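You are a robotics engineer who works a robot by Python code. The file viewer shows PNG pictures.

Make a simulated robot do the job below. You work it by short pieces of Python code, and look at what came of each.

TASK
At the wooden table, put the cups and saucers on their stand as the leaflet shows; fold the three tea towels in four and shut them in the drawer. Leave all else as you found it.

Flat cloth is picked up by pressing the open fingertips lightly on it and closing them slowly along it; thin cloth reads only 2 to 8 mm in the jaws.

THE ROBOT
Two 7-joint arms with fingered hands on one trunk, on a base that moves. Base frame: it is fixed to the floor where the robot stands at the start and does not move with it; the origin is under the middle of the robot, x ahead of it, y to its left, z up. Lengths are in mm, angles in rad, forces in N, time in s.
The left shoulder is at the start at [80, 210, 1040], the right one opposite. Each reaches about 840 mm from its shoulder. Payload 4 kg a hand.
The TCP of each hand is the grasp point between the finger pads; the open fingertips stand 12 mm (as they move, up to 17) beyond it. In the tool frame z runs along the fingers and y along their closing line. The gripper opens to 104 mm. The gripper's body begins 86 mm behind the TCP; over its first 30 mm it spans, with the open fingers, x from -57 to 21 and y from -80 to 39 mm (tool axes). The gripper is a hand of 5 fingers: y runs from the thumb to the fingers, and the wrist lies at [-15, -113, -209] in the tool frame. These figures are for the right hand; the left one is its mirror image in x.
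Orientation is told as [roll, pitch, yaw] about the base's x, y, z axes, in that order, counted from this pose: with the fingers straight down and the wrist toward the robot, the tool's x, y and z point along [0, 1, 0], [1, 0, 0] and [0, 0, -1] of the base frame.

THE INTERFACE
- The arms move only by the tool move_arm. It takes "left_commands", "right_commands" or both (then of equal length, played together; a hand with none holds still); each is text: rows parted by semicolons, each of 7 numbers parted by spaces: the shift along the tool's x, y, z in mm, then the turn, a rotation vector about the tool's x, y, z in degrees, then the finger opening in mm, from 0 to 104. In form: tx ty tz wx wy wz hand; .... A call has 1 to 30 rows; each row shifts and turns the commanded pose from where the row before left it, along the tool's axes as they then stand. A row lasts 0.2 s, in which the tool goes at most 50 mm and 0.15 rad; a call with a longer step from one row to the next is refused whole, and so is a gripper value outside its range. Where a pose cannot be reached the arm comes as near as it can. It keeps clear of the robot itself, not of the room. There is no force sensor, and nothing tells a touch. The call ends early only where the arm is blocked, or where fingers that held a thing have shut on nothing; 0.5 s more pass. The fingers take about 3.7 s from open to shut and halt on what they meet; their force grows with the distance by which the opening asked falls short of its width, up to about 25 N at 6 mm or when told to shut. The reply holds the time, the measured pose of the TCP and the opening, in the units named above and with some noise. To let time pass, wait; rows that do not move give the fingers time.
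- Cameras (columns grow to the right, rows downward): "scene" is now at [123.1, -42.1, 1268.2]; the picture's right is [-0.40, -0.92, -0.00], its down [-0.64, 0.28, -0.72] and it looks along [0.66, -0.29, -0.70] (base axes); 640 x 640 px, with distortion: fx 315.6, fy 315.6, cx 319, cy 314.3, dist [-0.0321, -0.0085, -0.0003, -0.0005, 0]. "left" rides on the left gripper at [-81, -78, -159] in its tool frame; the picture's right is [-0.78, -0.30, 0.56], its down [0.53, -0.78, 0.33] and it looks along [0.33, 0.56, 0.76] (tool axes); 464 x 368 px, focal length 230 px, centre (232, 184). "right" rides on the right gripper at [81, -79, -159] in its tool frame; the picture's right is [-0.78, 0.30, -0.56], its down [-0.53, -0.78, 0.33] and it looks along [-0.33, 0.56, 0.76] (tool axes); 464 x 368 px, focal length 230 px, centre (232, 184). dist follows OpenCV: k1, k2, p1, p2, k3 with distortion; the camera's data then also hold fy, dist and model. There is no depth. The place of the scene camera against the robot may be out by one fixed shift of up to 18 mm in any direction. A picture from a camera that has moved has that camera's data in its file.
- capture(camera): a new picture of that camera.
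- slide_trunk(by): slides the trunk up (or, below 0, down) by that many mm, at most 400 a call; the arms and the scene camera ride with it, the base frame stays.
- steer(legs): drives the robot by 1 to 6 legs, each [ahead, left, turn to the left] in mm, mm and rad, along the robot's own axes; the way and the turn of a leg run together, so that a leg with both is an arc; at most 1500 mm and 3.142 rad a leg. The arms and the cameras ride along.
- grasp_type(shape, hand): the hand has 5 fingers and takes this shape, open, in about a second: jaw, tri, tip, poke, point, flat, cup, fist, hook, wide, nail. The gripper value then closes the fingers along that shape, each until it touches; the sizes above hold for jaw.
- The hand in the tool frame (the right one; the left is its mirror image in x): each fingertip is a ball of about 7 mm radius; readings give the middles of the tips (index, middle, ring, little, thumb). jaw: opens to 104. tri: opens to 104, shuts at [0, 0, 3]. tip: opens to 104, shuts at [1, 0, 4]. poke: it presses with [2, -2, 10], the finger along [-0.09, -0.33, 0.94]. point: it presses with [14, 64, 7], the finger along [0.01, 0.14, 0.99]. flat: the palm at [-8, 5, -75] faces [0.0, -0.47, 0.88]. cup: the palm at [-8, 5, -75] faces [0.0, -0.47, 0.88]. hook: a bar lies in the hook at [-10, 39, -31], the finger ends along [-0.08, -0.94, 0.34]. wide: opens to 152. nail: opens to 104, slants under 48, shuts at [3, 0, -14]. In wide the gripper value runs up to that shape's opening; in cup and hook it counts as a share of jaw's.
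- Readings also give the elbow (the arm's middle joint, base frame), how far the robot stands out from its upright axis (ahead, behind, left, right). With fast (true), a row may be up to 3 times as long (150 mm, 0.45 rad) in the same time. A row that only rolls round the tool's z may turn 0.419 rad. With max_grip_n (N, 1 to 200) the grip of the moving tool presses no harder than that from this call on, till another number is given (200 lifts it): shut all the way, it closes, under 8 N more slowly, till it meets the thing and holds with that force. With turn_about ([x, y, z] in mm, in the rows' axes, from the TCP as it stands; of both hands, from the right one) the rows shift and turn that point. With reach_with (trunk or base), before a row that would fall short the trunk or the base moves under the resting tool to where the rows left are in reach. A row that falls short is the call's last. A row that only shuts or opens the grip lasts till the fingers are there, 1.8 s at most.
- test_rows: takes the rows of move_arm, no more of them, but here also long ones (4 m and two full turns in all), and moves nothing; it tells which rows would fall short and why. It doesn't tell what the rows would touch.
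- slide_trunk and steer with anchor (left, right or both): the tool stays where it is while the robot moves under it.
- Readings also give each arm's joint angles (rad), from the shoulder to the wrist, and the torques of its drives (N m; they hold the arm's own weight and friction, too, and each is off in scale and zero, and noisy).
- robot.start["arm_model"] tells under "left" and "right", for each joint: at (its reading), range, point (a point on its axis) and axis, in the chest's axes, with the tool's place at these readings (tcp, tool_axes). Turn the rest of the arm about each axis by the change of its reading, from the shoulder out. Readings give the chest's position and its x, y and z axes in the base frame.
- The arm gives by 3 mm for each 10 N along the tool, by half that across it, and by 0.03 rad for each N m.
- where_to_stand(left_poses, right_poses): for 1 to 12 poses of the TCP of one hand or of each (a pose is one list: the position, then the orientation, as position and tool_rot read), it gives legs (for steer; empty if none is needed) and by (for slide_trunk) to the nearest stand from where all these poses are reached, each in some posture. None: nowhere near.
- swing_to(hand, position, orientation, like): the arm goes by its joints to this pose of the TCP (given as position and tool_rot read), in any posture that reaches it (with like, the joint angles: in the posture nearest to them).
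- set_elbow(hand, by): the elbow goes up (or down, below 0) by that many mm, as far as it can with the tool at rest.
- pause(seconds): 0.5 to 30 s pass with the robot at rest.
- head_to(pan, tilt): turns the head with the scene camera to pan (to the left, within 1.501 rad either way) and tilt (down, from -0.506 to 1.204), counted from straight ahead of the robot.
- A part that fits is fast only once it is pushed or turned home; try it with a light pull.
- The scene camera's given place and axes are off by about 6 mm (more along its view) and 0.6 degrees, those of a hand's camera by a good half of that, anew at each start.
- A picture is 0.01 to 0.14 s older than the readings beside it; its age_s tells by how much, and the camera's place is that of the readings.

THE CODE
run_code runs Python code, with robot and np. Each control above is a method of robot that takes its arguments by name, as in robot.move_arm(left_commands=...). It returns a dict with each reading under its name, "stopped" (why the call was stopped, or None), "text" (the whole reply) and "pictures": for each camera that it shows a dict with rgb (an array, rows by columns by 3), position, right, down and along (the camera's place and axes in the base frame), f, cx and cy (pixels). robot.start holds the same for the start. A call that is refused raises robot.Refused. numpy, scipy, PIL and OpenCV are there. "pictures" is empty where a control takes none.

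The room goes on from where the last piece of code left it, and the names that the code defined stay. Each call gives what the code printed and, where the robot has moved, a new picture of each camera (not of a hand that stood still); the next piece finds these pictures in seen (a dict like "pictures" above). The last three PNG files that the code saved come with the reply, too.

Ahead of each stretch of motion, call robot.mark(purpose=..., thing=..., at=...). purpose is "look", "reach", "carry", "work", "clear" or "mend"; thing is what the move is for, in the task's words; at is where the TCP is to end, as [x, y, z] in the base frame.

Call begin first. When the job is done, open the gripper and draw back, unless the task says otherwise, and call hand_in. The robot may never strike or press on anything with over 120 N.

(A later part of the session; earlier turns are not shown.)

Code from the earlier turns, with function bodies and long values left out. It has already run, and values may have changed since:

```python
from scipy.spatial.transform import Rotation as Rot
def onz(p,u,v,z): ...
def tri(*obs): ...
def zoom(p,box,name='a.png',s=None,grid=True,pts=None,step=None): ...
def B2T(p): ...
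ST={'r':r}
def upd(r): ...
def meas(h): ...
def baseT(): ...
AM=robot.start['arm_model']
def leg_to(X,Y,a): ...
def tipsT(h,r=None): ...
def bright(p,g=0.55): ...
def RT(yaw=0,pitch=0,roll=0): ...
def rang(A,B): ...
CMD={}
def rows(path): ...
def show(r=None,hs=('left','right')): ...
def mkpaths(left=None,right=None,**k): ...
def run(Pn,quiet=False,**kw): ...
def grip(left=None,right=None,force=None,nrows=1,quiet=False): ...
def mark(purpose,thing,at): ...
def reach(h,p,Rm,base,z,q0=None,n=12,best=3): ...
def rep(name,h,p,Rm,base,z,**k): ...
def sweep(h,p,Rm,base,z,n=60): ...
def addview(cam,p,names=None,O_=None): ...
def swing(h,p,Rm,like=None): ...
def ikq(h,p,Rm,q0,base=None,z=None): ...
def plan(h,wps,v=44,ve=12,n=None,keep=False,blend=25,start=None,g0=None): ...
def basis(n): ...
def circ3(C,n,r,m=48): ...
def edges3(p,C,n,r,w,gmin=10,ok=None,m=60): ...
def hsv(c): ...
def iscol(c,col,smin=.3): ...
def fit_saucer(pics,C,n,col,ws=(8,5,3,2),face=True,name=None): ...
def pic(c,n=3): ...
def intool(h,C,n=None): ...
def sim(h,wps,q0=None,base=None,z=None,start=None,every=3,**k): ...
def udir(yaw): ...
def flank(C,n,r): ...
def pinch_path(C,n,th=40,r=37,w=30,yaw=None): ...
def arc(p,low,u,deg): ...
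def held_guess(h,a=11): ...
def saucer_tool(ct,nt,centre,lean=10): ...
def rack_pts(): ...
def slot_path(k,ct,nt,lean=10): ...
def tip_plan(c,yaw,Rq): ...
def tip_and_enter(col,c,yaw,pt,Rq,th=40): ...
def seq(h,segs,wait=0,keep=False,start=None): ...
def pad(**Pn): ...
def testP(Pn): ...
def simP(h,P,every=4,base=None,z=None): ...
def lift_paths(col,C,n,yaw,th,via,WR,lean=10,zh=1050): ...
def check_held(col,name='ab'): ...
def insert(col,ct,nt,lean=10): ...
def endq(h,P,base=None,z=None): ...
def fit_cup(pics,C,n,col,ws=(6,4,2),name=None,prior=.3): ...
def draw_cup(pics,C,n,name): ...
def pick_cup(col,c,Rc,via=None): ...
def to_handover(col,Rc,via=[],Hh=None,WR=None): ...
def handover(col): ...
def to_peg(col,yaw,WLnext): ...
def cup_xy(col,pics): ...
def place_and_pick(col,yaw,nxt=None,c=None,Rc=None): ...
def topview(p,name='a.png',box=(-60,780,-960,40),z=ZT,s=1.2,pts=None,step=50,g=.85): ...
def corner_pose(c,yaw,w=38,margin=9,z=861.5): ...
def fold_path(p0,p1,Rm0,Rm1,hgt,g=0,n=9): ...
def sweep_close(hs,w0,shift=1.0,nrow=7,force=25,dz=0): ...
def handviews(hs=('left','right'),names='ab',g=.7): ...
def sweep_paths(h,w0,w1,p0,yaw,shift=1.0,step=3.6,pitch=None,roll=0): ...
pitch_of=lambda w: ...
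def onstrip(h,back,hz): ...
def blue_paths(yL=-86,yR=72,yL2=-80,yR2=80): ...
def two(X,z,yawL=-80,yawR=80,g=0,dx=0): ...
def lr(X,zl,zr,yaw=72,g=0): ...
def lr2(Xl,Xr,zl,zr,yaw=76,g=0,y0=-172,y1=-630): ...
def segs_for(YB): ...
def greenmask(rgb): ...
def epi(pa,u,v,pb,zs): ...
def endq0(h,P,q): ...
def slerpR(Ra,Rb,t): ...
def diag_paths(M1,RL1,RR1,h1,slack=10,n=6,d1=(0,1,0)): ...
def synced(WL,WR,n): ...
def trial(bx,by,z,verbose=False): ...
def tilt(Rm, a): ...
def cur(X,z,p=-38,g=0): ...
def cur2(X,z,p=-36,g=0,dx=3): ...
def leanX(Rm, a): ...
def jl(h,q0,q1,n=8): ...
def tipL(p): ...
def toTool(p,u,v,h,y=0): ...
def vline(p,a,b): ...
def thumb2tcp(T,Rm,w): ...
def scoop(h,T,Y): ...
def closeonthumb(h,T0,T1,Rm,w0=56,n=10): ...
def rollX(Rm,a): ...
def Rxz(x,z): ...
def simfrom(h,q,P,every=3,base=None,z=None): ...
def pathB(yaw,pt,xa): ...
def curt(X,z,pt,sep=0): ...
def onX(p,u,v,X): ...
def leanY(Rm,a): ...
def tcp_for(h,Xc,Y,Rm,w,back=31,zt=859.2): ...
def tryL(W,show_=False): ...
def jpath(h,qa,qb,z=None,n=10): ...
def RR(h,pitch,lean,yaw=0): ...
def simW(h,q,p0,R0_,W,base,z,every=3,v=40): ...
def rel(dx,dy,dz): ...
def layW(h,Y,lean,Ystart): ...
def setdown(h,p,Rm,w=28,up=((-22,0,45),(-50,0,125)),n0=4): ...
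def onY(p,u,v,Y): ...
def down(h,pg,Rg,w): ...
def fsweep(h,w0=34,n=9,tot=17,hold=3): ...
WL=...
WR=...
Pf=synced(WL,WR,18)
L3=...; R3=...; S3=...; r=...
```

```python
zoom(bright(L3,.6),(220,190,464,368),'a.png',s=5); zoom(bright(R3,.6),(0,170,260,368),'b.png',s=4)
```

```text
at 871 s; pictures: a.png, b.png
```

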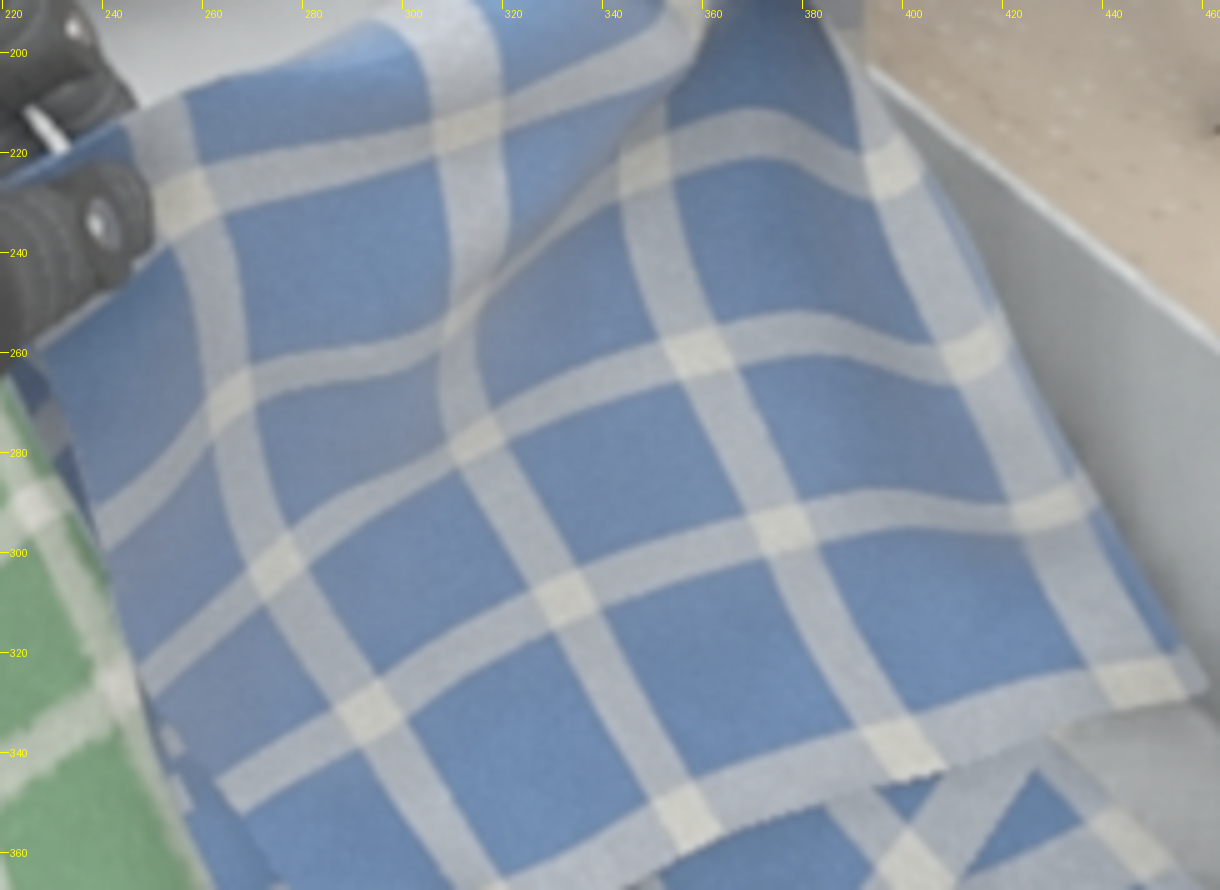

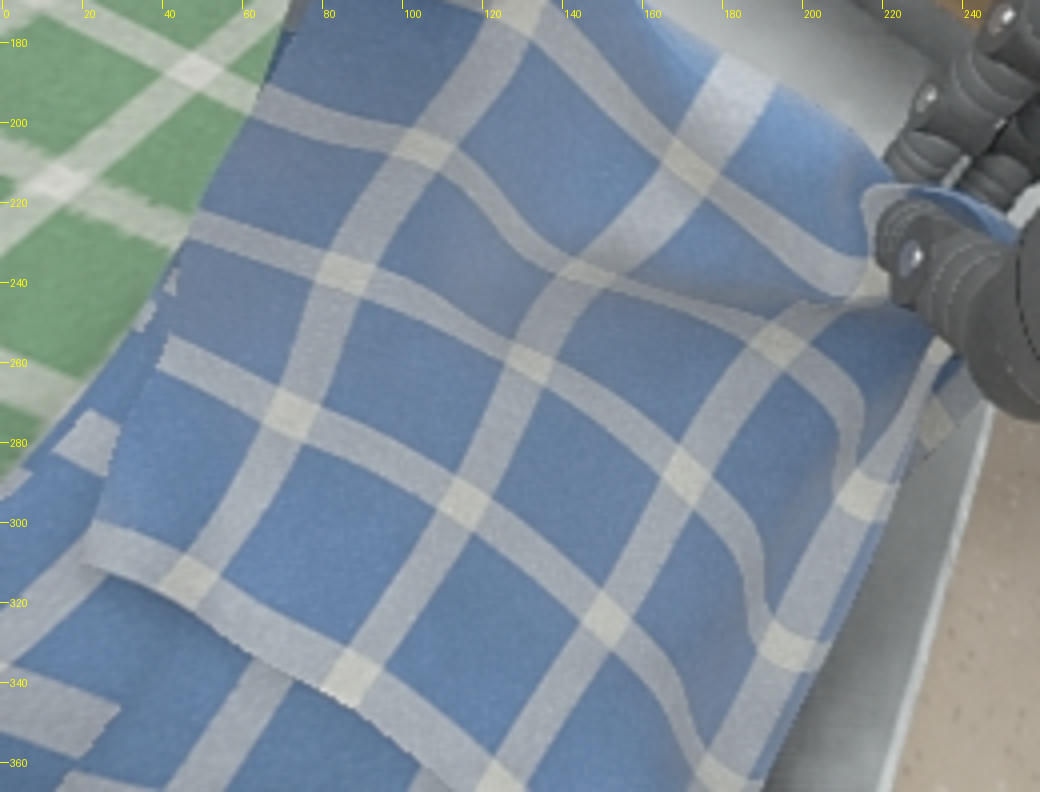

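```python
for nm,a,b,c in (('r2 s1',(265,269),(106,206),(298.5,340)),('r3 s1',(275,303),(85,237),(298,358)),('r4 s1',(294,332),(73,273),(301,376.5)),('r3 s2',(315,277),(131,260),(319,356)),('r4 s2',(333,309),(116,296),(322.5,375)),('r5 s2',(357,353),(88,338),(324,396)),('r3 s3',(359,260),(171,288),(340.5,357)),('r4 s3',(377,295),(151,324),(343,377)),('r5 s3',(399,339),(124,366),(344.5,398.5))):
    print(nm,tri((L3,*a),(R3,*b),(S3,*c)))
print('r5 s1',tri((R3,46,315),(S3,304,395)))
print('r4 e',tri((L3,429,292),(S3,363,381)),'r5 e',tri((L3,446,326),(S3,366,400)))
for uv in ((430,337),(450,360),(402,363),(386,350)):
    print(uv,[onz(L3,*uv,z).round() for z in (716,735,760)])
for uv in ((28,347),(0,345),(65,338),(20,365),(45,365),(10,320)):
    print(uv,[onz(R3,*uv,z).round() for z in (716,735,760)])
```

```text
r2 s1 (array([-179.6, -381.5,  837.6]), [0.4, 0.5, 0.4])
r3 s1 (array([-194.9, -379.4,  793.8]), [0.2, 0.6, 0.5])
r4 s1 (array([-214.1, -387.1,  749.9]), [0.5, 0.6, 1.0])
r3 s2 (array([-190. , -428.2,  795.8]), [1.0, 0.5, 0.5])
r4 s2 (array([-212.2, -437. ,  753.5]), [0.4, 0.8, 0.7])
r5 s2 (array([-249.7, -440.2,  724.3]), [0.4, 0.5, 0.2])
r3 s3 (array([-193.3, -477.8,  797. ]), [0.6, 0.4, 1.0])
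r4 s3 (array([-219.2, -484.8,  757.1]), [1.0, 0.4, 1.4])
r5 s3 (array([-254.9, -487.6,  722.6]), [0.5, 0.6, 0.4])
r5 s1 (array([-250.3, -393.7,  728.5]), [0.3, 0.3])
r4 e (array([-238. , -527.3,  766.5]), [0.2, 0.2]) r5 e (array([-263.4, -535.2,  729.4]), [0.1, 0.1])
(430, 337) [array([-265., -520.,  716.]), array([-265., -511.,  735.]), array([-267., -499.,  760.])]
(450, 360) [array([-286., -519.,  716.]), array([-285., -511.,  735.]), array([-285., -499.,  760.])]
(402, 363) [array([-272., -477.,  716.]), array([-272., -470.,  735.]), array([-273., -462.,  760.])]
(386, 350) [array([-258., -471.,  716.]), array([-259., -465.,  735.]), array([-261., -457.,  760.])]
(28, 347) [array([-275., -399.,  716.]), array([-276., -401.,  735.]), array([-277., -404.,  760.])]
(0, 345) [array([-282., -379.,  716.]), array([-283., -382.,  735.]), array([-283., -386.,  760.])]
(65, 338) [array([-257., -421.,  716.]), array([-259., -422.,  735.]), array([-262., -423.,  760.])]
(20, 365) [array([-287., -404.,  716.]), array([-287., -406.,  735.]), array([-288., -408.,  760.])]
(45, 365) [array([-280., -422.,  716.]), array([-281., -423.,  735.]), array([-282., -423.,  760.])]
(10, 320) [array([-265., -370.,  716.]), array([-266., -373.,  735.]), array([-268., -378.,  760.])]
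at 871 s; pictures: none, as the robot has not moved
```

```python
WL=[((-120,-370,868),RR('left',-13,26,-4),0),((-85,-370,826),RR('left',-12,26,-4),0),((-64,-370,783),RR('left',-12,26,-3),0),((-55,-370,746),RR('left',-12,26,-3),0)]
WR=[((-120,-477,867),RR('right',-13,5,8),0),((-85,-476,823),RR('right',-12,4,7),0),((-64,-476,777),RR('right',-12,4,6),0),((-56,-476,735),RR('right',-12,4,5),0)]
Pn=synced(WL,WR,11); print(endq('left',Pn['left']),endq('right',Pn['right']))
if testP(Pn):
    r=run(Pn)
    L3=pic('left',3); R3=pic('right',3); S3=pic('scene',3)
    zoom(bright(S3,.6),(220,290,390,420),'c.png',s=6)
```

```text
([-0.13, 0.89, 0.19, 0.57, 0.5, -0.66, -0.28], np.float64(0.53), np.float64(0.2), np.float64(0.13), 872) ([-0.33, 0.91, 0.31, 0.58, -0.25, -0.62, 0.09], np.float64(0.55), np.float64(0.2), np.float64(0.13), 886)
11 rows: every row is in reach
t 873.1 stopped: None base [-794.894, -435.241, 0.003] chest z 1120.4
  left [ -54.4 -369.9  746. ] rpy [-26.1 -12.   -2.9] w 1.0 jaw elbow [-501. -255.  915.] q [-0.12, 0.88, 0.19, 0.59, 0.51, -0.67, -0.28] err [ 0.6  0.1 -0. ] 0.2
  right [ -56.  -475.8  735.7] rpy [  3.8 -11.8   5.3] w 9.0 jaw elbow [-506. -563.  922.] q [-0.34, 0.92, 0.32, 0.6, -0.26, -0.64, 0.09] err [0.  0.2 0.7] 0.4
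at 873 s; pictures: scene, right, left, c.png
```

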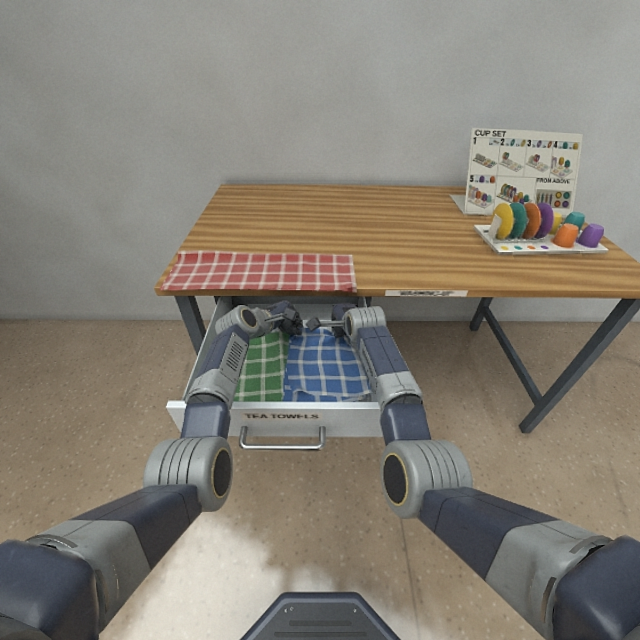

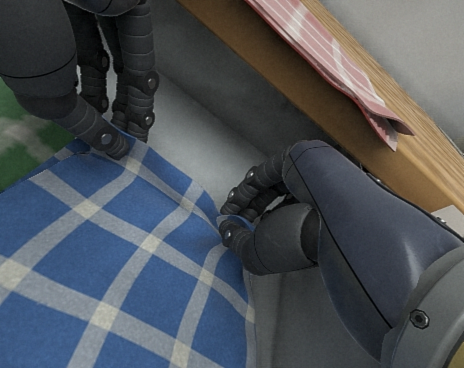

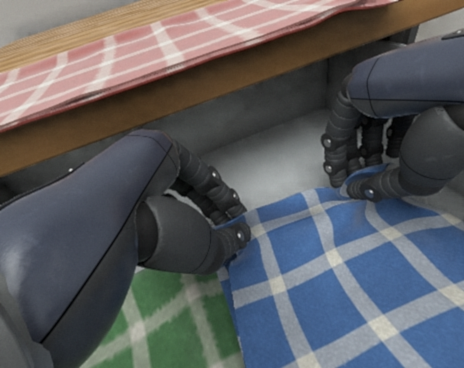

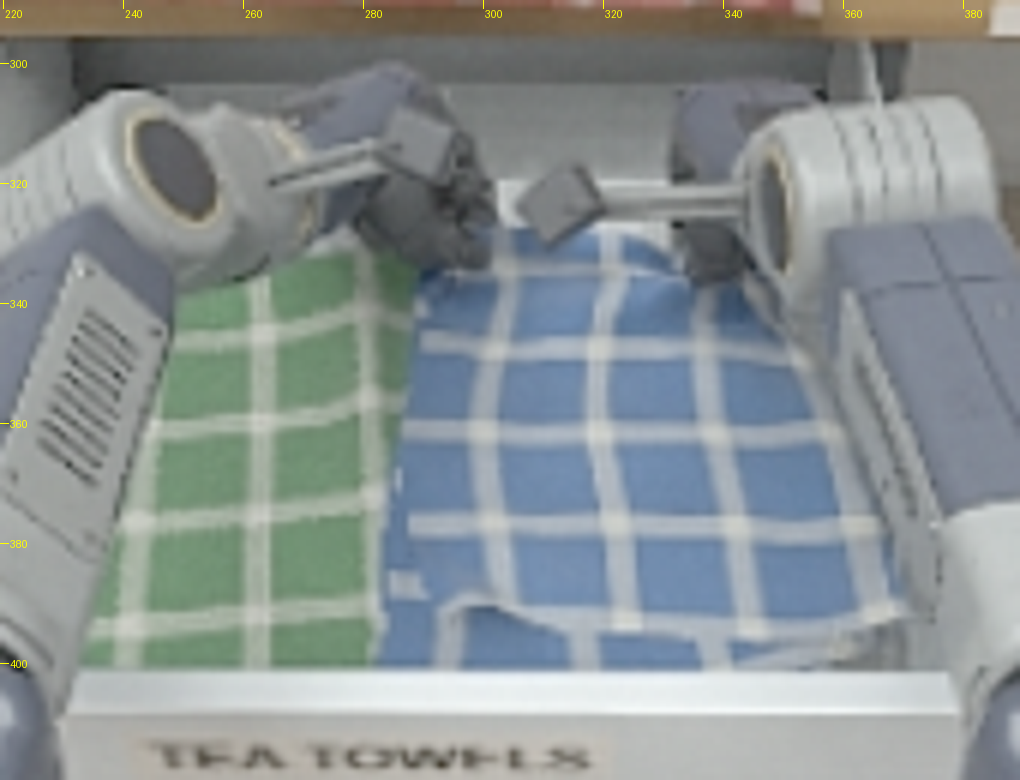

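```python
def openfwd(h,w=34,adv=13,n=6,w0=6):
    p,Rm=CMD[h]; return [(p,Rm,None)]+[(p+np.array([adv*i/n,0,0]),Rm,w0+(w-w0)*i/n) for i in range(1,n+1)]+[(p+np.array([adv,0,0]),Rm,w)]
Pn=dict(left=openfwd('left'),right=openfwd('right',w0=9))
mark('clear','blue tea towel',(-110,-470,900)); r=run(Pn); handviews()
```

```text
t 875.0 stopped: None base [-794.894, -435.241, 0.003] chest z 1120.4
  left [ -41.5 -370.2  745.3] rpy [-26.1 -12.   -2.9] w 33.6 jaw elbow [-487. -254.  931.] q [-0.11, 0.96, 0.19, 0.46, 0.53, -0.62, -0.33] err [ 0.5 -0.2 -0.7] 0.2
  right [ -42.9 -475.6  736.4] rpy [  3.8 -11.7   5.3] w 38.0 jaw elbow [-493. -565.  938.] q [-0.31, 0.98, 0.31, 0.48, -0.27, -0.59, 0.1] err [0.1 0.4 1.4] 0.5
at 875 s; pictures: scene, right, left, a.png, b.png
```

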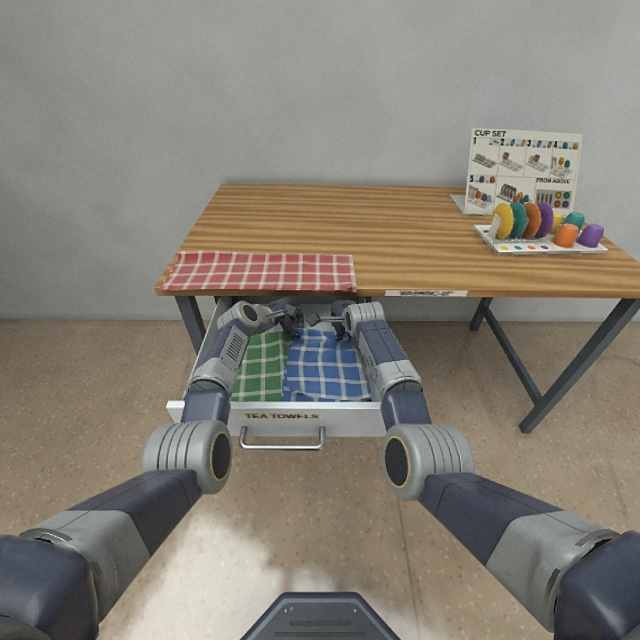

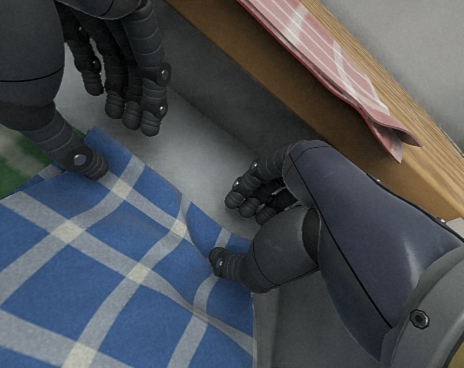

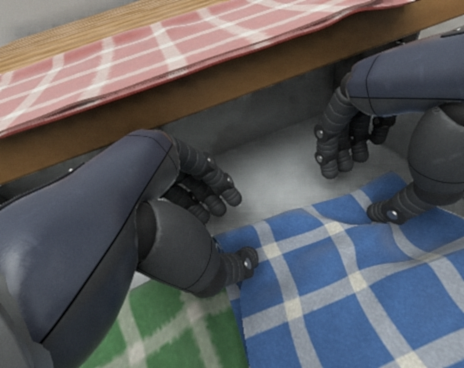

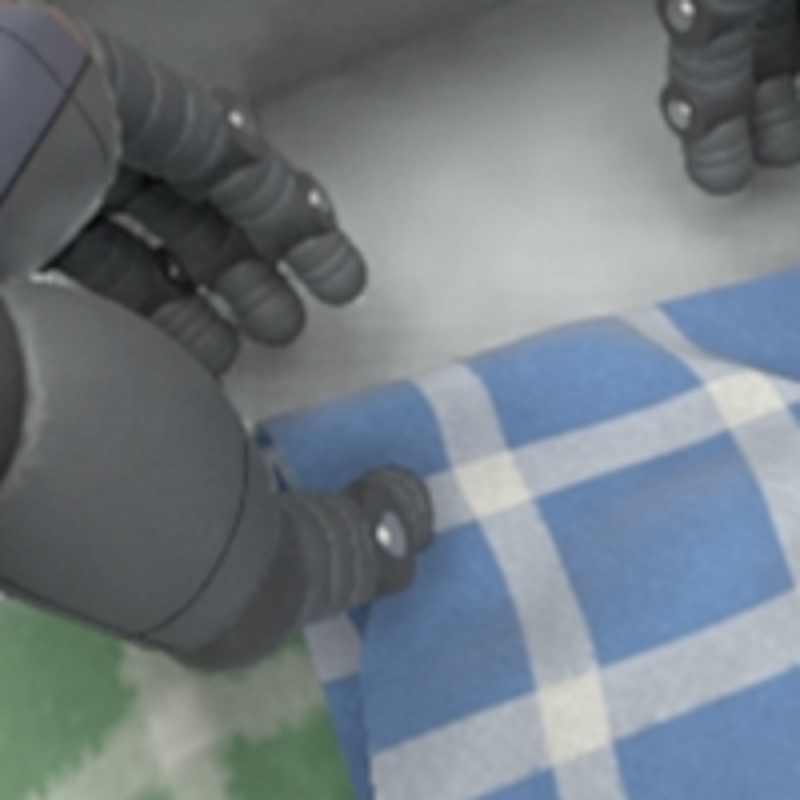

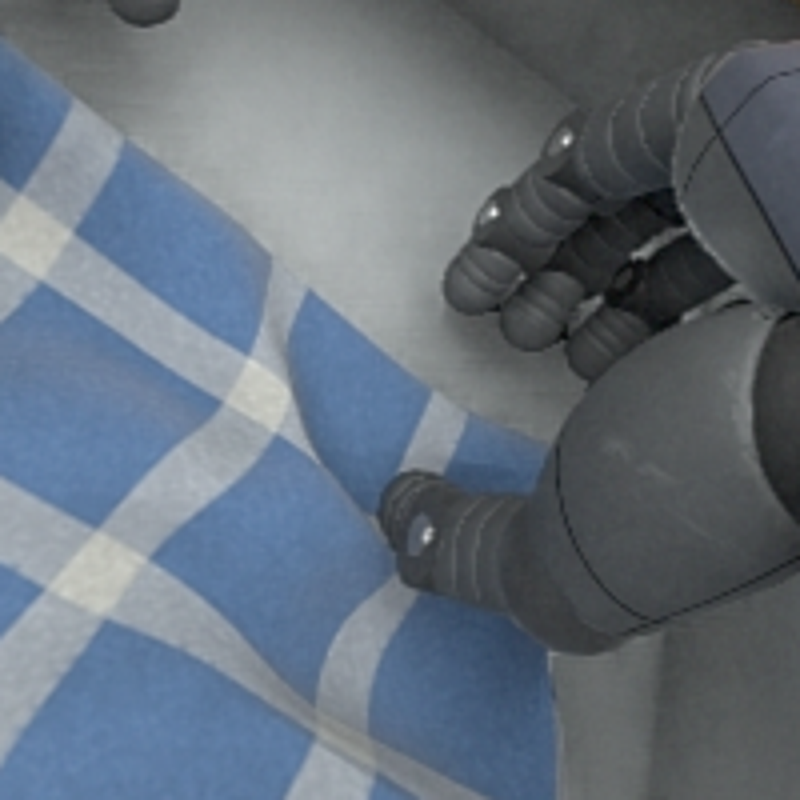

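```python
b=baseT(); cz=ST['r']['chest position'][2]
RRr=RT(88,-2); RLr=RT(-88,0)
def rel(dx,dy,dz): return np.array([b[0]+dx,b[1]+dy,cz+dz])
pl,Rl=CMD['left']; pr,Rr=CMD['right']
WL=[(pl+[-14,0,26],Rl,36),(pl+[-34,0,60],RR('left',-11,23,-6),50),(pl+[-70,0,130],RR('left',-6,12,-35),74),(rel(672,5,-205),RLr,74)]
WR=[(pr+[-14,0,26],Rr,38),(pr+[-36,2,62],RR('right',-11,4,7),50),(pr+[-110,10,135],RR('right',-6,2,38),74),(rel(548,-5,-205),RRr,74)]
Pn=mkpaths(WL,WR,v=44,ve=10)
qL=simP('left',Pn['left'],every=3); qR=simP('right',Pn['right'],every=3); testP(Pn)
bR=np.array([-535,-267,0.])
for z in (1230,):
  for h,q,X,Rm in (('left',qL,138,RLr),('right',qR,14,RRr)):
    print(h,'pick',z); q=simW(h,q,(X,-267,z-205),Rm,[((X,-267,863),Rm,0)],bR,z,every=99)
    print(h,'lift'); q=simW(h,q,(X,-240,863),Rm,[((X,-240,1125),Rm,0)],bR,z,every=3)
```

```text
l 2 [ -78. -370.  810.] q [-0.13, 0.86, 0.13, 0.86, 0.4, -0.93, -0.16] el [-504. -253.  910.] m 0.82 
   l 5 [-105. -370.  862.] q [-0.07, 1.0, 0.06, 0.85, 0.5, -1.26, -0.43] el [-476. -241.  942.] m 0.75 
   l 8 [-115. -388.  888.] q [-0.07, 1.17, 0.01, 0.66, 0.6, -1.4, -0.76] el [-450. -242.  985.] m 0.61 
   l 11 [-120. -412.  903.] q [-0.11, 1.4, -0.02, 0.3, 0.67, -1.44, -1.13] el [-427. -253. 1049.] m 0.26 
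   l 13 [-122. -425.  912.] q [-0.14, 1.53, -0.04, 0.06, 0.68, -1.44, -1.34] el [-421. -263. 1090.] m 0.03 ERR 4
   l 14 [-123. -428.  914.] q [-0.15, 1.54, -0.05, 0.06, 0.69, -1.46, -1.38] el [-421. -266. 1092.] m 0.03 ERR 7
   l 15 [-123. -430.  915.] q [-0.15, 1.54, -0.06, 0.06, 0.69, -1.46, -1.4] el [-421. -267. 1093.] m 0.03 ERR 8
   r 2 [ -82. -474.  799.] q [-0.38, 0.87, 0.33, 0.9, -0.15, -0.91, -0.04] el [-517. -557.  913.] m 0.87 
   r 5 [-133. -468.  850.] q [-0.34, 0.87, 0.3, 1.12, 0.12, -1.27, -0.44] el [-514. -565.  912.] m 0.74 
   r 8 [-177. -459.  882.] q [-0.3, 0.91, 0.28, 1.17, 0.31, -1.55, -0.74] el [-502. -572.  923.] m 0.46 
   r 11 [-217. -448.  901.] q [-0.27, 0.97, 0.24, 1.15, 0.45, -1.77, -0.98] el [-490. -574.  935.] m 0.23 
   r 14 [-244. -441.  914.] q [-0.27, 1.01, 0.21, 1.13, 0.52, -1.92, -1.12] el [-482. -573.  946.] m 0.09 
   r 15 [-247. -440.  915.] q [-0.27, 1.02, 0.21, 1.12, 0.53, -1.93, -1.14] el [-481. -572.  947.] m 0.07 
16 rows: left hand would fall short: row 14 (row 14: joint 4 at its end (1 is at the shoulder); short by 3.0 mm and 0.035 rad; no clear posture reaches the last pose from here; it does with the base 100.0 mm ahead and 0.0 to the left; it does with the tool turned by [0.279, -0.436, 0.0] rad about the base axes; with reach_with the robot looks for a place from which the rows are in reach)
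left fingertips at the last pose, as now bent (base frame): [[443.0, -348.0, 912.0], [459.0, -352.0, 912.0], [475.0, -356.0, 915.0], [490.0, -362.0, 928.0], [460.0, -301.0, 913.0]]
right fingertips at the last pose, as now bent (base frame): [[333.0, -279.0, 911.0], [349.0, -284.0, 912.0], [366.0, -288.0, 915.0], [381.0, -291.0, 927.0], [324.0, -327.0, 910.0]]
left pick 1230
   l 0 [ 138. -267. 1013.] q [-0.16, 1.53, -0.07, 0.06, 0.7, -1.44, -1.4] el [-161. -101. 1197.] m 0.03 ERR 9
   l 1 [ 138. -267.  989.] q [-0.16, 1.49, -0.08, 0.06, 0.71, -1.41, -1.43] el [-163. -101. 1185.] m 0.03 ERR 9
   l 2 [ 138. -267.  954.] q [-0.16, 1.43, -0.08, 0.06, 0.72, -1.36, -1.46] el [-166. -100. 1168.] m 0.03 ERR 11
   l 3 [ 138. -267.  920.] q [-0.16, 1.37, -0.09, 0.06, 0.74, -1.3, -1.5] el [-170.  -99. 1152.] m 0.03 ERR 14
   l 4 [ 138. -267.  892.] q [-0.16, 1.33, -0.1, 0.06, 0.76, -1.26, -1.53] el [-173.  -99. 1140.] m 0.03 ERR 17
   l 5 [ 138. -267.  873.] q [-0.16, 1.3, -0.12, 0.06, 0.78, -1.23, -1.55] el [-176.  -98. 1131.] m 0.03 ERR 19
   l 6 [ 138. -267.  863.] q [-0.16, 1.28, -0.14, 0.06, 0.8, -1.21, -1.56] el [-178.  -97. 1127.] m 0.03 ERR 21
left lift
   l 0 [ 138. -240.  877.] q [-0.11, 1.3, -0.16, 0.06, 0.81, -1.27, -1.58] el [-174.  -84. 1132.] m 0.03 ERR 17
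   l 1 [ 138. -240.  904.] q [-0.11, 1.35, -0.17, 0.06, 0.82, -1.31, -1.55] el [-170.  -84. 1145.] m 0.03 ERR 13
   l 2 [ 138. -240.  943.] q [-0.11, 1.41, -0.18, 0.06, 0.83, -1.37, -1.51] el [-165.  -84. 1163.] m 0.03 ERR 9
   l 3 [ 138. -240.  983.] q [-0.11, 1.48, -0.19, 0.06, 0.83, -1.43, -1.47] el [-161.  -84. 1182.] m 0.03 ERR 7
   l 4 [ 138. -240. 1022.] q [-0.11, 1.54, -0.2, 0.06, 0.84, -1.48, -1.43] el [-159.  -84. 1202.] m 0.03 ERR 7
   l 5 [ 138. -240. 1061.] q [-0.11, 1.6, -0.21, 0.06, 0.84, -1.53, -1.39] el [-158.  -84. 1221.] m 0.03 ERR 7
   l 6 [ 138. -240. 1092.] q [-0.11, 1.66, -0.21, 0.06, 0.85, -1.57, -1.36] el [-158.  -84. 1236.] m 0.03 ERR 9
   l 7 [ 138. -240. 1113.] q [-0.11, 1.69, -0.22, 0.06, 0.86, -1.59, -1.34] el [-158.  -83. 1247.] m 0.03 ERR 11
   l 8 [ 138. -240. 1125.] q [-0.11, 1.71, -0.23, 0.06, 0.87, -1.6, -1.33] el [-158.  -83. 1253.] m 0.03 ERR 12
right pick 1230
   r 6 [  14. -267.  863.] q [-0.28, 0.78, 0.21, 0.95, 0.53, -1.6, -1.37] el [-268. -417. 1004.] m 0.41 
right lift
   r 2 [  14. -240.  943.] q [-0.33, 0.89, 0.19, 1.04, 0.52, -1.73, -1.21] el [-248. -400. 1028.] m 0.28 
   r 5 [  14. -240. 1061.] q [-0.33, 1.11, 0.19, 1.07, 0.52, -1.93, -1.06] el [-211. -387. 1081.] m 0.08 
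   r 8 [  14. -240. 1125.] q [-0.26, 1.26, 0.06, 1.02, 0.66, -1.98, -0.94] el [-187. -402. 1120.] m 0.03
at 875 s; pictures: scene
```

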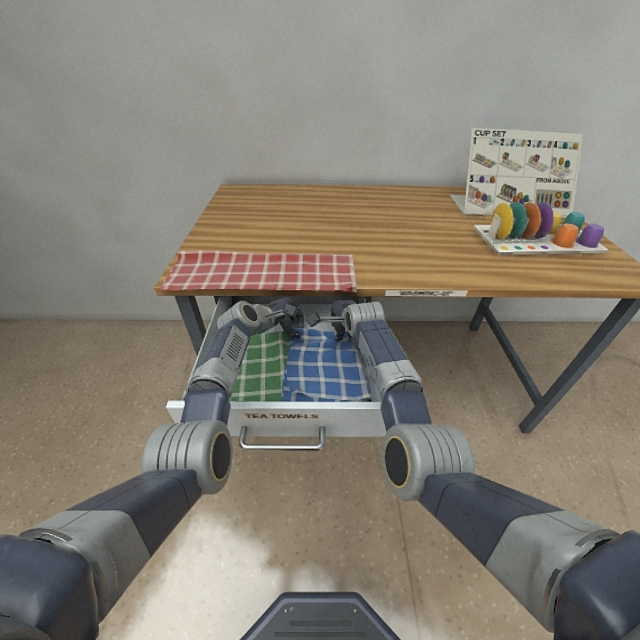

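```python
def RO(h,yaw,pitch,lx): return leanX(RT(yaw,pitch),lx) if lx else RT(yaw,pitch)
def chain(h,q,p0,R0_,W,base,z):
    P=plan(h,W,start=(np.array(p0,float),R0_),g0=0,v=50); rg=np.array(AM[h]['range']); mm=9; em=0; ez=9e9; q=np.array(q,float)
    for p,Rm,g in P[1:]:
        q,e1,e2,el=ikq(h,p,Rm,q,base,z); mm=min(mm,(q-rg[:,0]).min(),(rg[:,1]-q).min()); em=max(em,e1); ez=min(ez,el[2])
    return q,round(mm,2),round(em,1),round(ez)
q0={'left':[-0.11,1.2,0,0.6,0.6,-1.3,-1.1],'right':[-0.28,0.9,0.25,1.0,0.45,-1.6,-1.1]}
for by,hd,z,yl,yr,ll,lr in ((-300,-0.12,1190,-84,84,6,3),(-300,-0.15,1190,-86,84,5,0),(-280,-0.18,1190,-86,84,4,0),(-260,-0.2,1190,-86,84,4,0),(-260,-0.2,1160,-88,86,3,0),(-230,-0.22,1170,-88,86,3,0)):
    bb=np.array([-545,by,hd]); print(by,hd,z,yl,yr,ll,lr)
    for h,X,yw,lx,pt in (('left',138,yl,ll,-1),('right',14,yr,lr,-2)):
        Rm=RO(h,yw,pt,lx); q=ikq(h,(X,-269,960),Rm,np.array(q0[h]),bb,z)[0]
        q,m,e,ez=chain(h,q,(X,-269,960),Rm,[((X,-269,863),Rm,0),((X,-240,863),Rm,0)],bb,z)
        print('   ',h,q.round(2).tolist(),m,e,ez)
```

```text
-300 -0.12 1190 -84 84 6 3
    left [0.08, 1.12, -0.01, 0.48, 0.65, -1.42, -1.5] 0.44 0.2 1042
    right [-0.49, 0.94, 0.16, 0.81, 0.49, -1.45, -1.22] 0.33 0.3 994
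-300 -0.15 1190 -86 84 5 0
    left [0.11, 1.13, -0.01, 0.46, 0.66, -1.45, -1.52] 0.42 0.2 1045
    right [-0.5, 1.01, 0.16, 0.69, 0.5, -1.44, -1.22] 0.34 0.2 1009
-280 -0.18 1190 -86 84 4 0
    left [0.11, 1.12, -0.0, 0.47, 0.65, -1.45, -1.49] 0.43 0.2 1042
    right [-0.49, 1.01, 0.16, 0.68, 0.51, -1.46, -1.25] 0.33 0.1 1011
-260 -0.2 1190 -86 84 4 0
    left [0.1, 1.11, -0.0, 0.5, 0.65, -1.44, -1.45] 0.44 0.2 1039
    right [-0.48, 1.01, 0.16, 0.68, 0.52, -1.49, -1.28] 0.31 0.3 1012
-260 -0.2 1160 -88 86 3 0
    left [0.1, 1.18, -0.0, 0.48, 0.65, -1.51, -1.45] 0.39 0.2 1026
    right [-0.47, 1.06, 0.15, 0.69, 0.52, -1.56, -1.27] 0.25 0.3 994
-230 -0.22 1170 -88 86 3 0
    left [0.07, 1.16, -0.0, 0.46, 0.65, -1.46, -1.42] 0.4 0.1 1033
    right [-0.44, 1.04, 0.16, 0.69, 0.53, -1.57, -1.33] 0.23 0.2 1001
at 875 s; pictures: none, as the robot has not moved
```

```python
bP=np.array([-556,-272,-0.21]); zP=1185
Q={}
for h,X,yw,lx,pt in (('left',138,-86,5,-1),('right',14,85,2,-2)):
    Rm=RO(h,yw,pt,lx); q=ikq(h,(X,-269,960),Rm,np.array(q0[h]),bP,zP)[0]
    q,m,e,ez=chain(h,q,(X,-269,960),Rm,[((X,-269,863),Rm,0),((X,-240,863),Rm,0)],bP,zP); print('pick',h,q.round(2).tolist(),m,e,ez)
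    R2=RO(h,yw,0,12)
    q,m,e,ez=chain(h,q,(X,-240,863),Rm,[((X-20,-240,1010),R2,0)],bP,zP); print('lift',h,q.round(2).tolist(),m,e,ez); Q[h]=q
for bx,by,hd,z in ((-740,-290,-0.15,1130),(-720,-300,-0.12,1130),(-720,-300,-0.12,1160),(-700,-300,-0.1,1160),(-750,-310,-0.2,1130)):
    bb=np.array([bx,by,hd]); print(bx,by,hd,z)
    for h,X,yw,pt in (('left',-116,-86,0),('right',-240,85,0)):
        Rm=RO(h,yw,pt,18); q=ikq(h,(X,-120,1000),Rm,Q[h],bb,z)[0]
        q1,m,e,ez=chain(h,q,(X,-120,1000),Rm,[((X,-125,1000),Rm,0),((X,-260,950),Rm,0),((X,-340,890),RO(h,yw,pt,12),0)],bb,z)
        q2,m2,e2,ez2=chain(h,q1,(X,-340,890),RO(h,yw,pt,12),[((X,-420,810),RO(h,yw,pt,8),0),((X,-450,752),RO(h,yw,pt,6),0)],bb,z)
        print('   ',h,q.round(2).tolist(),m,e,ez,'|',q2.round(2).tolist(),m2,e2,ez2)
```

```text
pick left [0.13, 1.14, 0.0, 0.46, 0.65, -1.44, -1.49] 0.42 0.2 1041
lift left [0.12, 1.17, -0.02, 0.92, 0.63, -1.73, -1.26] 0.27 0.1 1034
pick right [-0.49, 1.07, 0.15, 0.6, 0.52, -1.43, -1.31] 0.36 0.2 1019
lift right [-0.54, 1.11, 0.09, 1.05, 0.45, -1.71, -1.11] 0.3 0.1 1019
-740 -290 -0.15 1130
    left [0.48, 1.14, -0.26, 1.22, 0.98, -1.87, -1.26] 0.15 0.2 954 | [-0.23, 1.1, -0.38, 0.38, 0.89, -1.05, -1.19] 0.34 0.2 954
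    right [-0.76, 1.16, -0.01, 1.12, 0.32, -1.62, -0.85] 0.16 0.1 901 | [-0.16, 0.61, 0.22, 1.21, 0.54, -1.74, -1.58] 0.16 0.2 873
-720 -300 -0.12 1130
    left [0.47, 1.11, -0.26, 1.28, 0.99, -1.91, -1.24] 0.11 0.2 945 | [-0.22, 1.01, -0.41, 0.55, 0.86, -1.1, -1.12] 0.51 0.2 943
    right [-0.77, 1.12, -0.02, 1.2, 0.29, -1.66, -0.79] 0.13 0.1 890 | [-0.17, 0.52, 0.24, 1.34, 0.55, -1.77, -1.55] 0.13 0.2 861
-720 -300 -0.12 1160
    left [0.48, 1.04, -0.27, 1.3, 0.97, -1.87, -1.28] 0.16 0.2 961 | [-0.24, 1.01, -0.4, 0.44, 0.89, -1.03, -1.2] 0.41 0.3 962
    right [-0.78, 1.05, -0.01, 1.22, 0.29, -1.61, -0.81] 0.2 0.1 908 | [-0.17, 0.49, 0.24, 1.28, 0.54, -1.69, -1.6] 0.2 0.2 887
-700 -300 -0.1 1160
    left [0.47, 1.0, -0.27, 1.38, 0.98, -1.9, -1.24] 0.13 0.2 953 | [-0.25, 0.94, -0.42, 0.58, 0.86, -1.05, -1.12] 0.54 0.3 953
    right [-0.78, 1.0, -0.02, 1.32, 0.27, -1.65, -0.77] 0.17 0.1 899 | [-0.17, 0.41, 0.27, 1.38, 0.55, -1.73, -1.59] 0.17 0.2 879
-750 -310 -0.2 1130
    left [0.57, 1.15, -0.24, 1.19, 0.98, -1.9, -1.31] 0.12 0.2 950 | [-0.12, 1.04, -0.38, 0.5, 0.87, -1.11, -1.19] 0.46 0.2 948
    right [-0.82, 1.24, -0.02, 0.94, 0.32, -1.53, -0.86] 0.23 0.1 913 | [-0.23, 0.67, 0.19, 1.11, 0.54, -1.67, -1.55] 0.23 0.2 883
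at 875 s; pictures: none, as the robot has not moved
```

```python
b=baseT(); cz=ST['r']['chest position'][2]
def rebase(p,Rm,b_from,b_to,dz=0):
    Rr=Rot.from_euler('z',b_to[2]-b_from[2]).as_matrix()
    return Rr@(np.array(p,float)-[b_from[0],b_from[1],0])+[b_to[0],b_to[1],dz],Rr@Rm
RLr=RO('left',-86,-1,5); RRr=RO('right',85,-2,2)
tL=rebase((132,-269,968),RLr,bP,b,cz-zP); tR=rebase((8,-269,968),RRr,bP,b,cz-zP); print(tL[0],tR[0])
pl,Rl=CMD['left']; pr,Rr=CMD['right']
WL=[(pl+[-14,0,26],Rl,36),(pl+[-34,2,60],RR('left',-11,23,-6),74),(pl+[-66,30,128],RR('left',-6,12,-32),74),(tL[0],tL[1],74)]
WR=[(pr+[-14,0,26],Rr,38),(pr+[-38,3,62],RR('right',-11,4,7),74),(pr+[-115,40,135],RR('right',-6,2,40),74),(tR[0],tR[1],74)]
Pn=synced(WL,WR,21)
print(endq('left',Pn['left']),endq('right',Pn['right']))
def hull(h):
    s_=1 if h=='right' else -1
    pts=[(x*s_,y,z) for x in (-57,-18,22) for y,z in ((58,4),(62,-40),(42,-80),(15,-120),(-20,-120),(-45,-160),(-113,-209),(-50,2),(-66,-50),(-75,-100))]+[(81*s_,-79,-159),(50*s_,-95,-180)]
    return np.array(pts,float)
def gap(Pn):
    out=[]
    for a,c in zip(Pn['left'],Pn['right']):
        A=a[0]+hull('left')@a[1].T; B=c[0]+hull('right')@c[1].T
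        out.append(round(np.linalg.norm(A[:,None]-B[None],axis=2).min()))
    return out
print(gap(Pn)); print([round(max(np.linalg.norm(P[i+1][0]-P[i][0]) for i in range(len(P)-1))) for P in Pn.values()],[round(max(rang(P[i+1][1],P[i][1]) for i in range(len(P)-1)),3) for P in Pn.values()])
try: testP(Pn)
except Exception as e: print(e)
```

```text
[-123.1 -286.9  903.4] [-244.3 -313.1  903.4]
([0.09, 1.25, -0.04, 0.61, 0.67, -1.61, -1.28], np.float64(0.4), np.float64(0.2), np.float64(0.16), 909) ([-0.45, 1.15, 0.14, 0.79, 0.52, -1.7, -1.19], np.float64(0.31), np.float64(0.2), np.float64(0.18), 912)
[54, 54, 54, 55, 55, 55, 55, 55, 55, 53, 52, 45, 36, 38, 42, 35, 19, 29, 39, 25, 28, 34]
[22, 31] [np.float64(0.163), np.float64(0.21)]
21 rows: every row is in reach
at 875 s; pictures: scene
```

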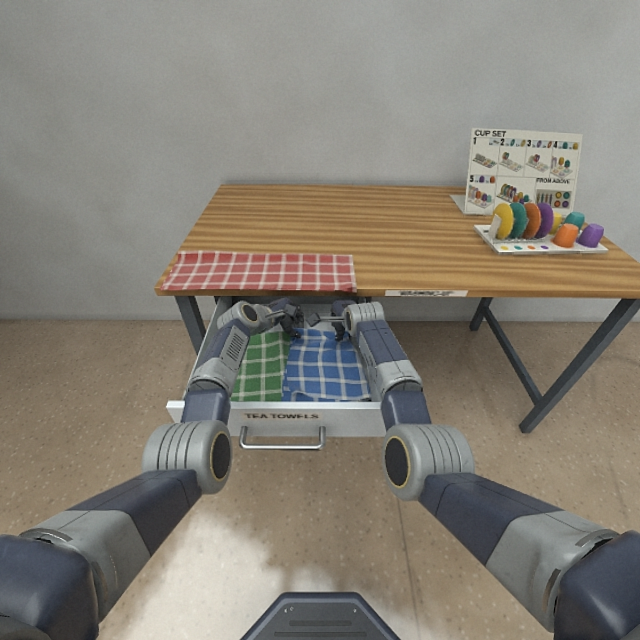

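```python
WL=[(pl+[-14,0,26],Rl,34),(pl+[-36,2,62],RR('left',-11,24,-4),36),((-108,-335,865),RR('left',-7,16,-22),74),((-116,-290,897),RR('left',-3,6,-50),74),(tL[0]+[0,0,2],tL[1],74)]
WR=[(pr+[-14,0,26],Rr,36),(pr+[-38,1,62],RR('right',-11,4,7),38),((-175,-468,860),RR('right',-7,2,30),74),((-245,-415,895),RR('right',-4,0,64),74),(tR[0]+[-8,0,2],tR[1],74)]
for k in (dict(v=44,ve=10),):
    Pn=mkpaths(WL,WR,**k)
    print(endq('left',Pn['left']),endq('right',Pn['right'])); print(gap(Pn))
    print([p[0].round().tolist() for p in Pn['right'][:6]]); print([p[0].round().tolist() for p in Pn['left'][:7]])
    ok=testP(Pn)
```

```text
([0.09, 1.25, -0.04, 0.61, 0.66, -1.61, -1.28], np.float64(0.4), np.float64(0.2), np.float64(0.17), 906) ([-0.46, 1.13, 0.13, 0.85, 0.54, -1.72, -1.16], np.float64(0.28), np.float64(0.1), np.float64(0.2), 893)
[54, 53, 53, 53, 58, 70, 82, 79, 80, 84, 82, 78, 73, 63, 47, 42, 41, 41]
[[-43.0, -476.0, 736.0], [-50.0, -476.0, 748.0], [-64.0, -476.0, 771.0], [-88.0, -474.0, 800.0], [-117.0, -472.0, 821.0], [-146.0, -470.0, 841.0]]
[[-42.0, -370.0, 745.0], [-47.0, -370.0, 755.0], [-58.0, -370.0, 775.0], [-75.0, -367.0, 803.0], [-86.0, -359.0, 824.0], [-96.0, -348.0, 842.0], [-105.0, -338.0, 860.0]]
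17 rows: every row is in reach
at 875 s; pictures: scene
```

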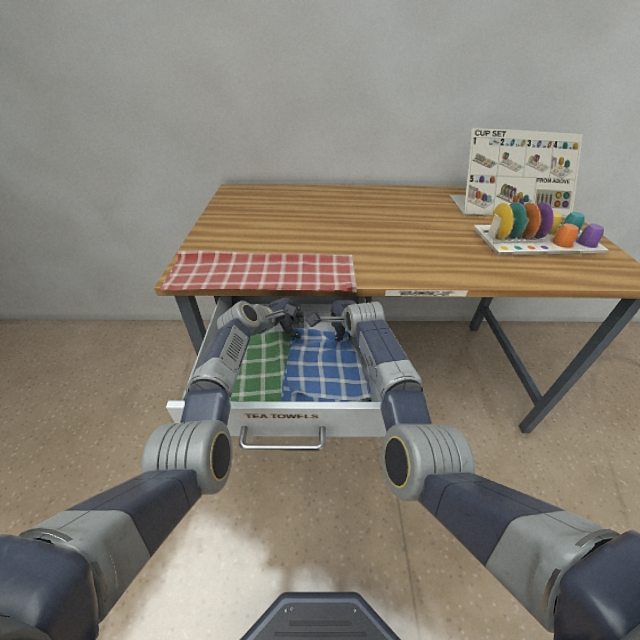

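```python
mark('reach','red tea towel',(14,-269,863))
r=run(Pn)
if not r['stopped']:
    r=upd(robot.slide_trunk(by=65)); CMD.clear(); show(r)
```

```text
t 879.3 stopped: None base [-794.894, -435.241, 0.003] chest z 1119.2
  left [-122.9 -286.5  906.2] rpy [  4.8  -1.1 -73.8] w 74.0 jaw elbow [-441. -197. 1007.] q [0.1, 1.25, -0.03, 0.62, 0.66, -1.62, -1.28] err [0.2 0.4 0.8] 0.2
  right [-252.9 -312.1  904.4] rpy [-2.5 -2.2 97.1] w 74.4 jaw elbow [-484. -526.  971.] q [-0.46, 1.12, 0.11, 0.88, 0.55, -1.72, -1.15] err [-0.6  1.  -1. ] 0.6
t 880.7 stopped: None base [-794.894, -435.241, 0.003] chest z 1185.1
  left [-123.1 -286.9  969.4] rpy [  4.7  -1.1 -73.7] w 74.0 jaw elbow [-442. -198. 1071.] q [0.09, 1.25, -0.02, 0.63, 0.66, -1.62, -1.28] err  
  right [-252.5 -312.9  968.3] rpy [-2.2 -2.2 97. ] w 74.4 jaw elbow [-486. -525. 1036.] q [-0.47, 1.12, 0.13, 0.87, 0.53, -1.72, -1.16] err
at 881 s; pictures: scene, right, left
```

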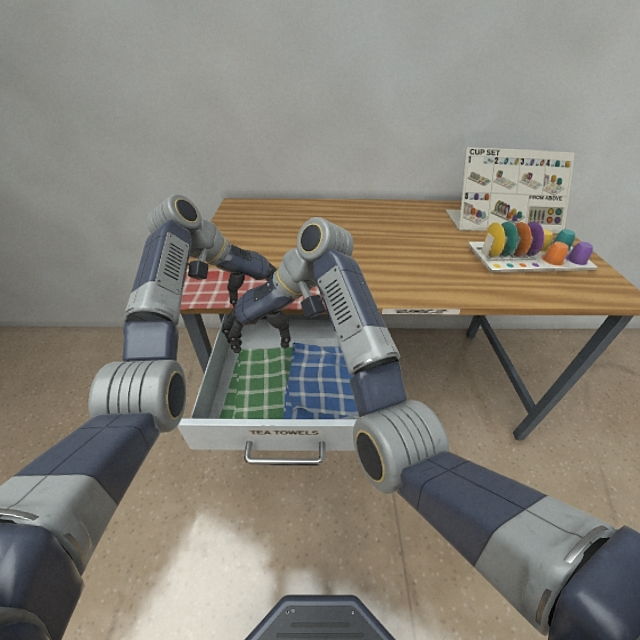

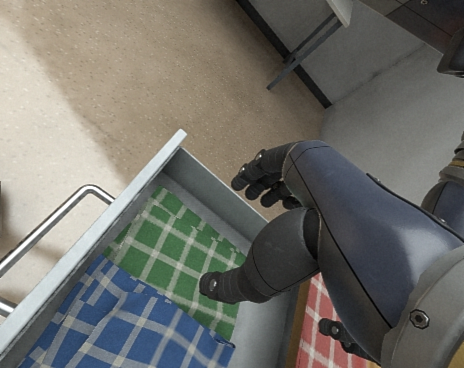

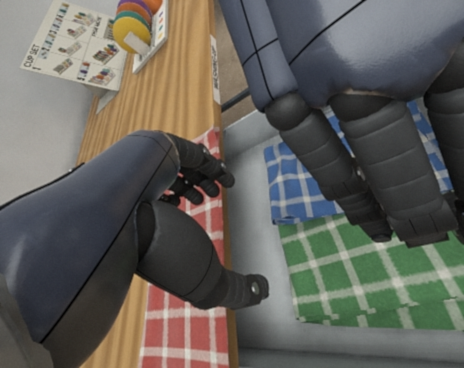

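```python
R4=pic('right',4); L4=pic('left',4); S4=pic('scene',4)
topview(R4,'a.png',box=(-340,0,-570,-130),z=720,s=2.4); topview(S4,'b.png',box=(-340,0,-570,-130),z=720,s=2.4); topview(L4,'c.png',box=(-340,0,-570,-130),z=720,s=2.4,g=.7)
```

```text
at 881 s; pictures: a.png, b.png, c.png
```

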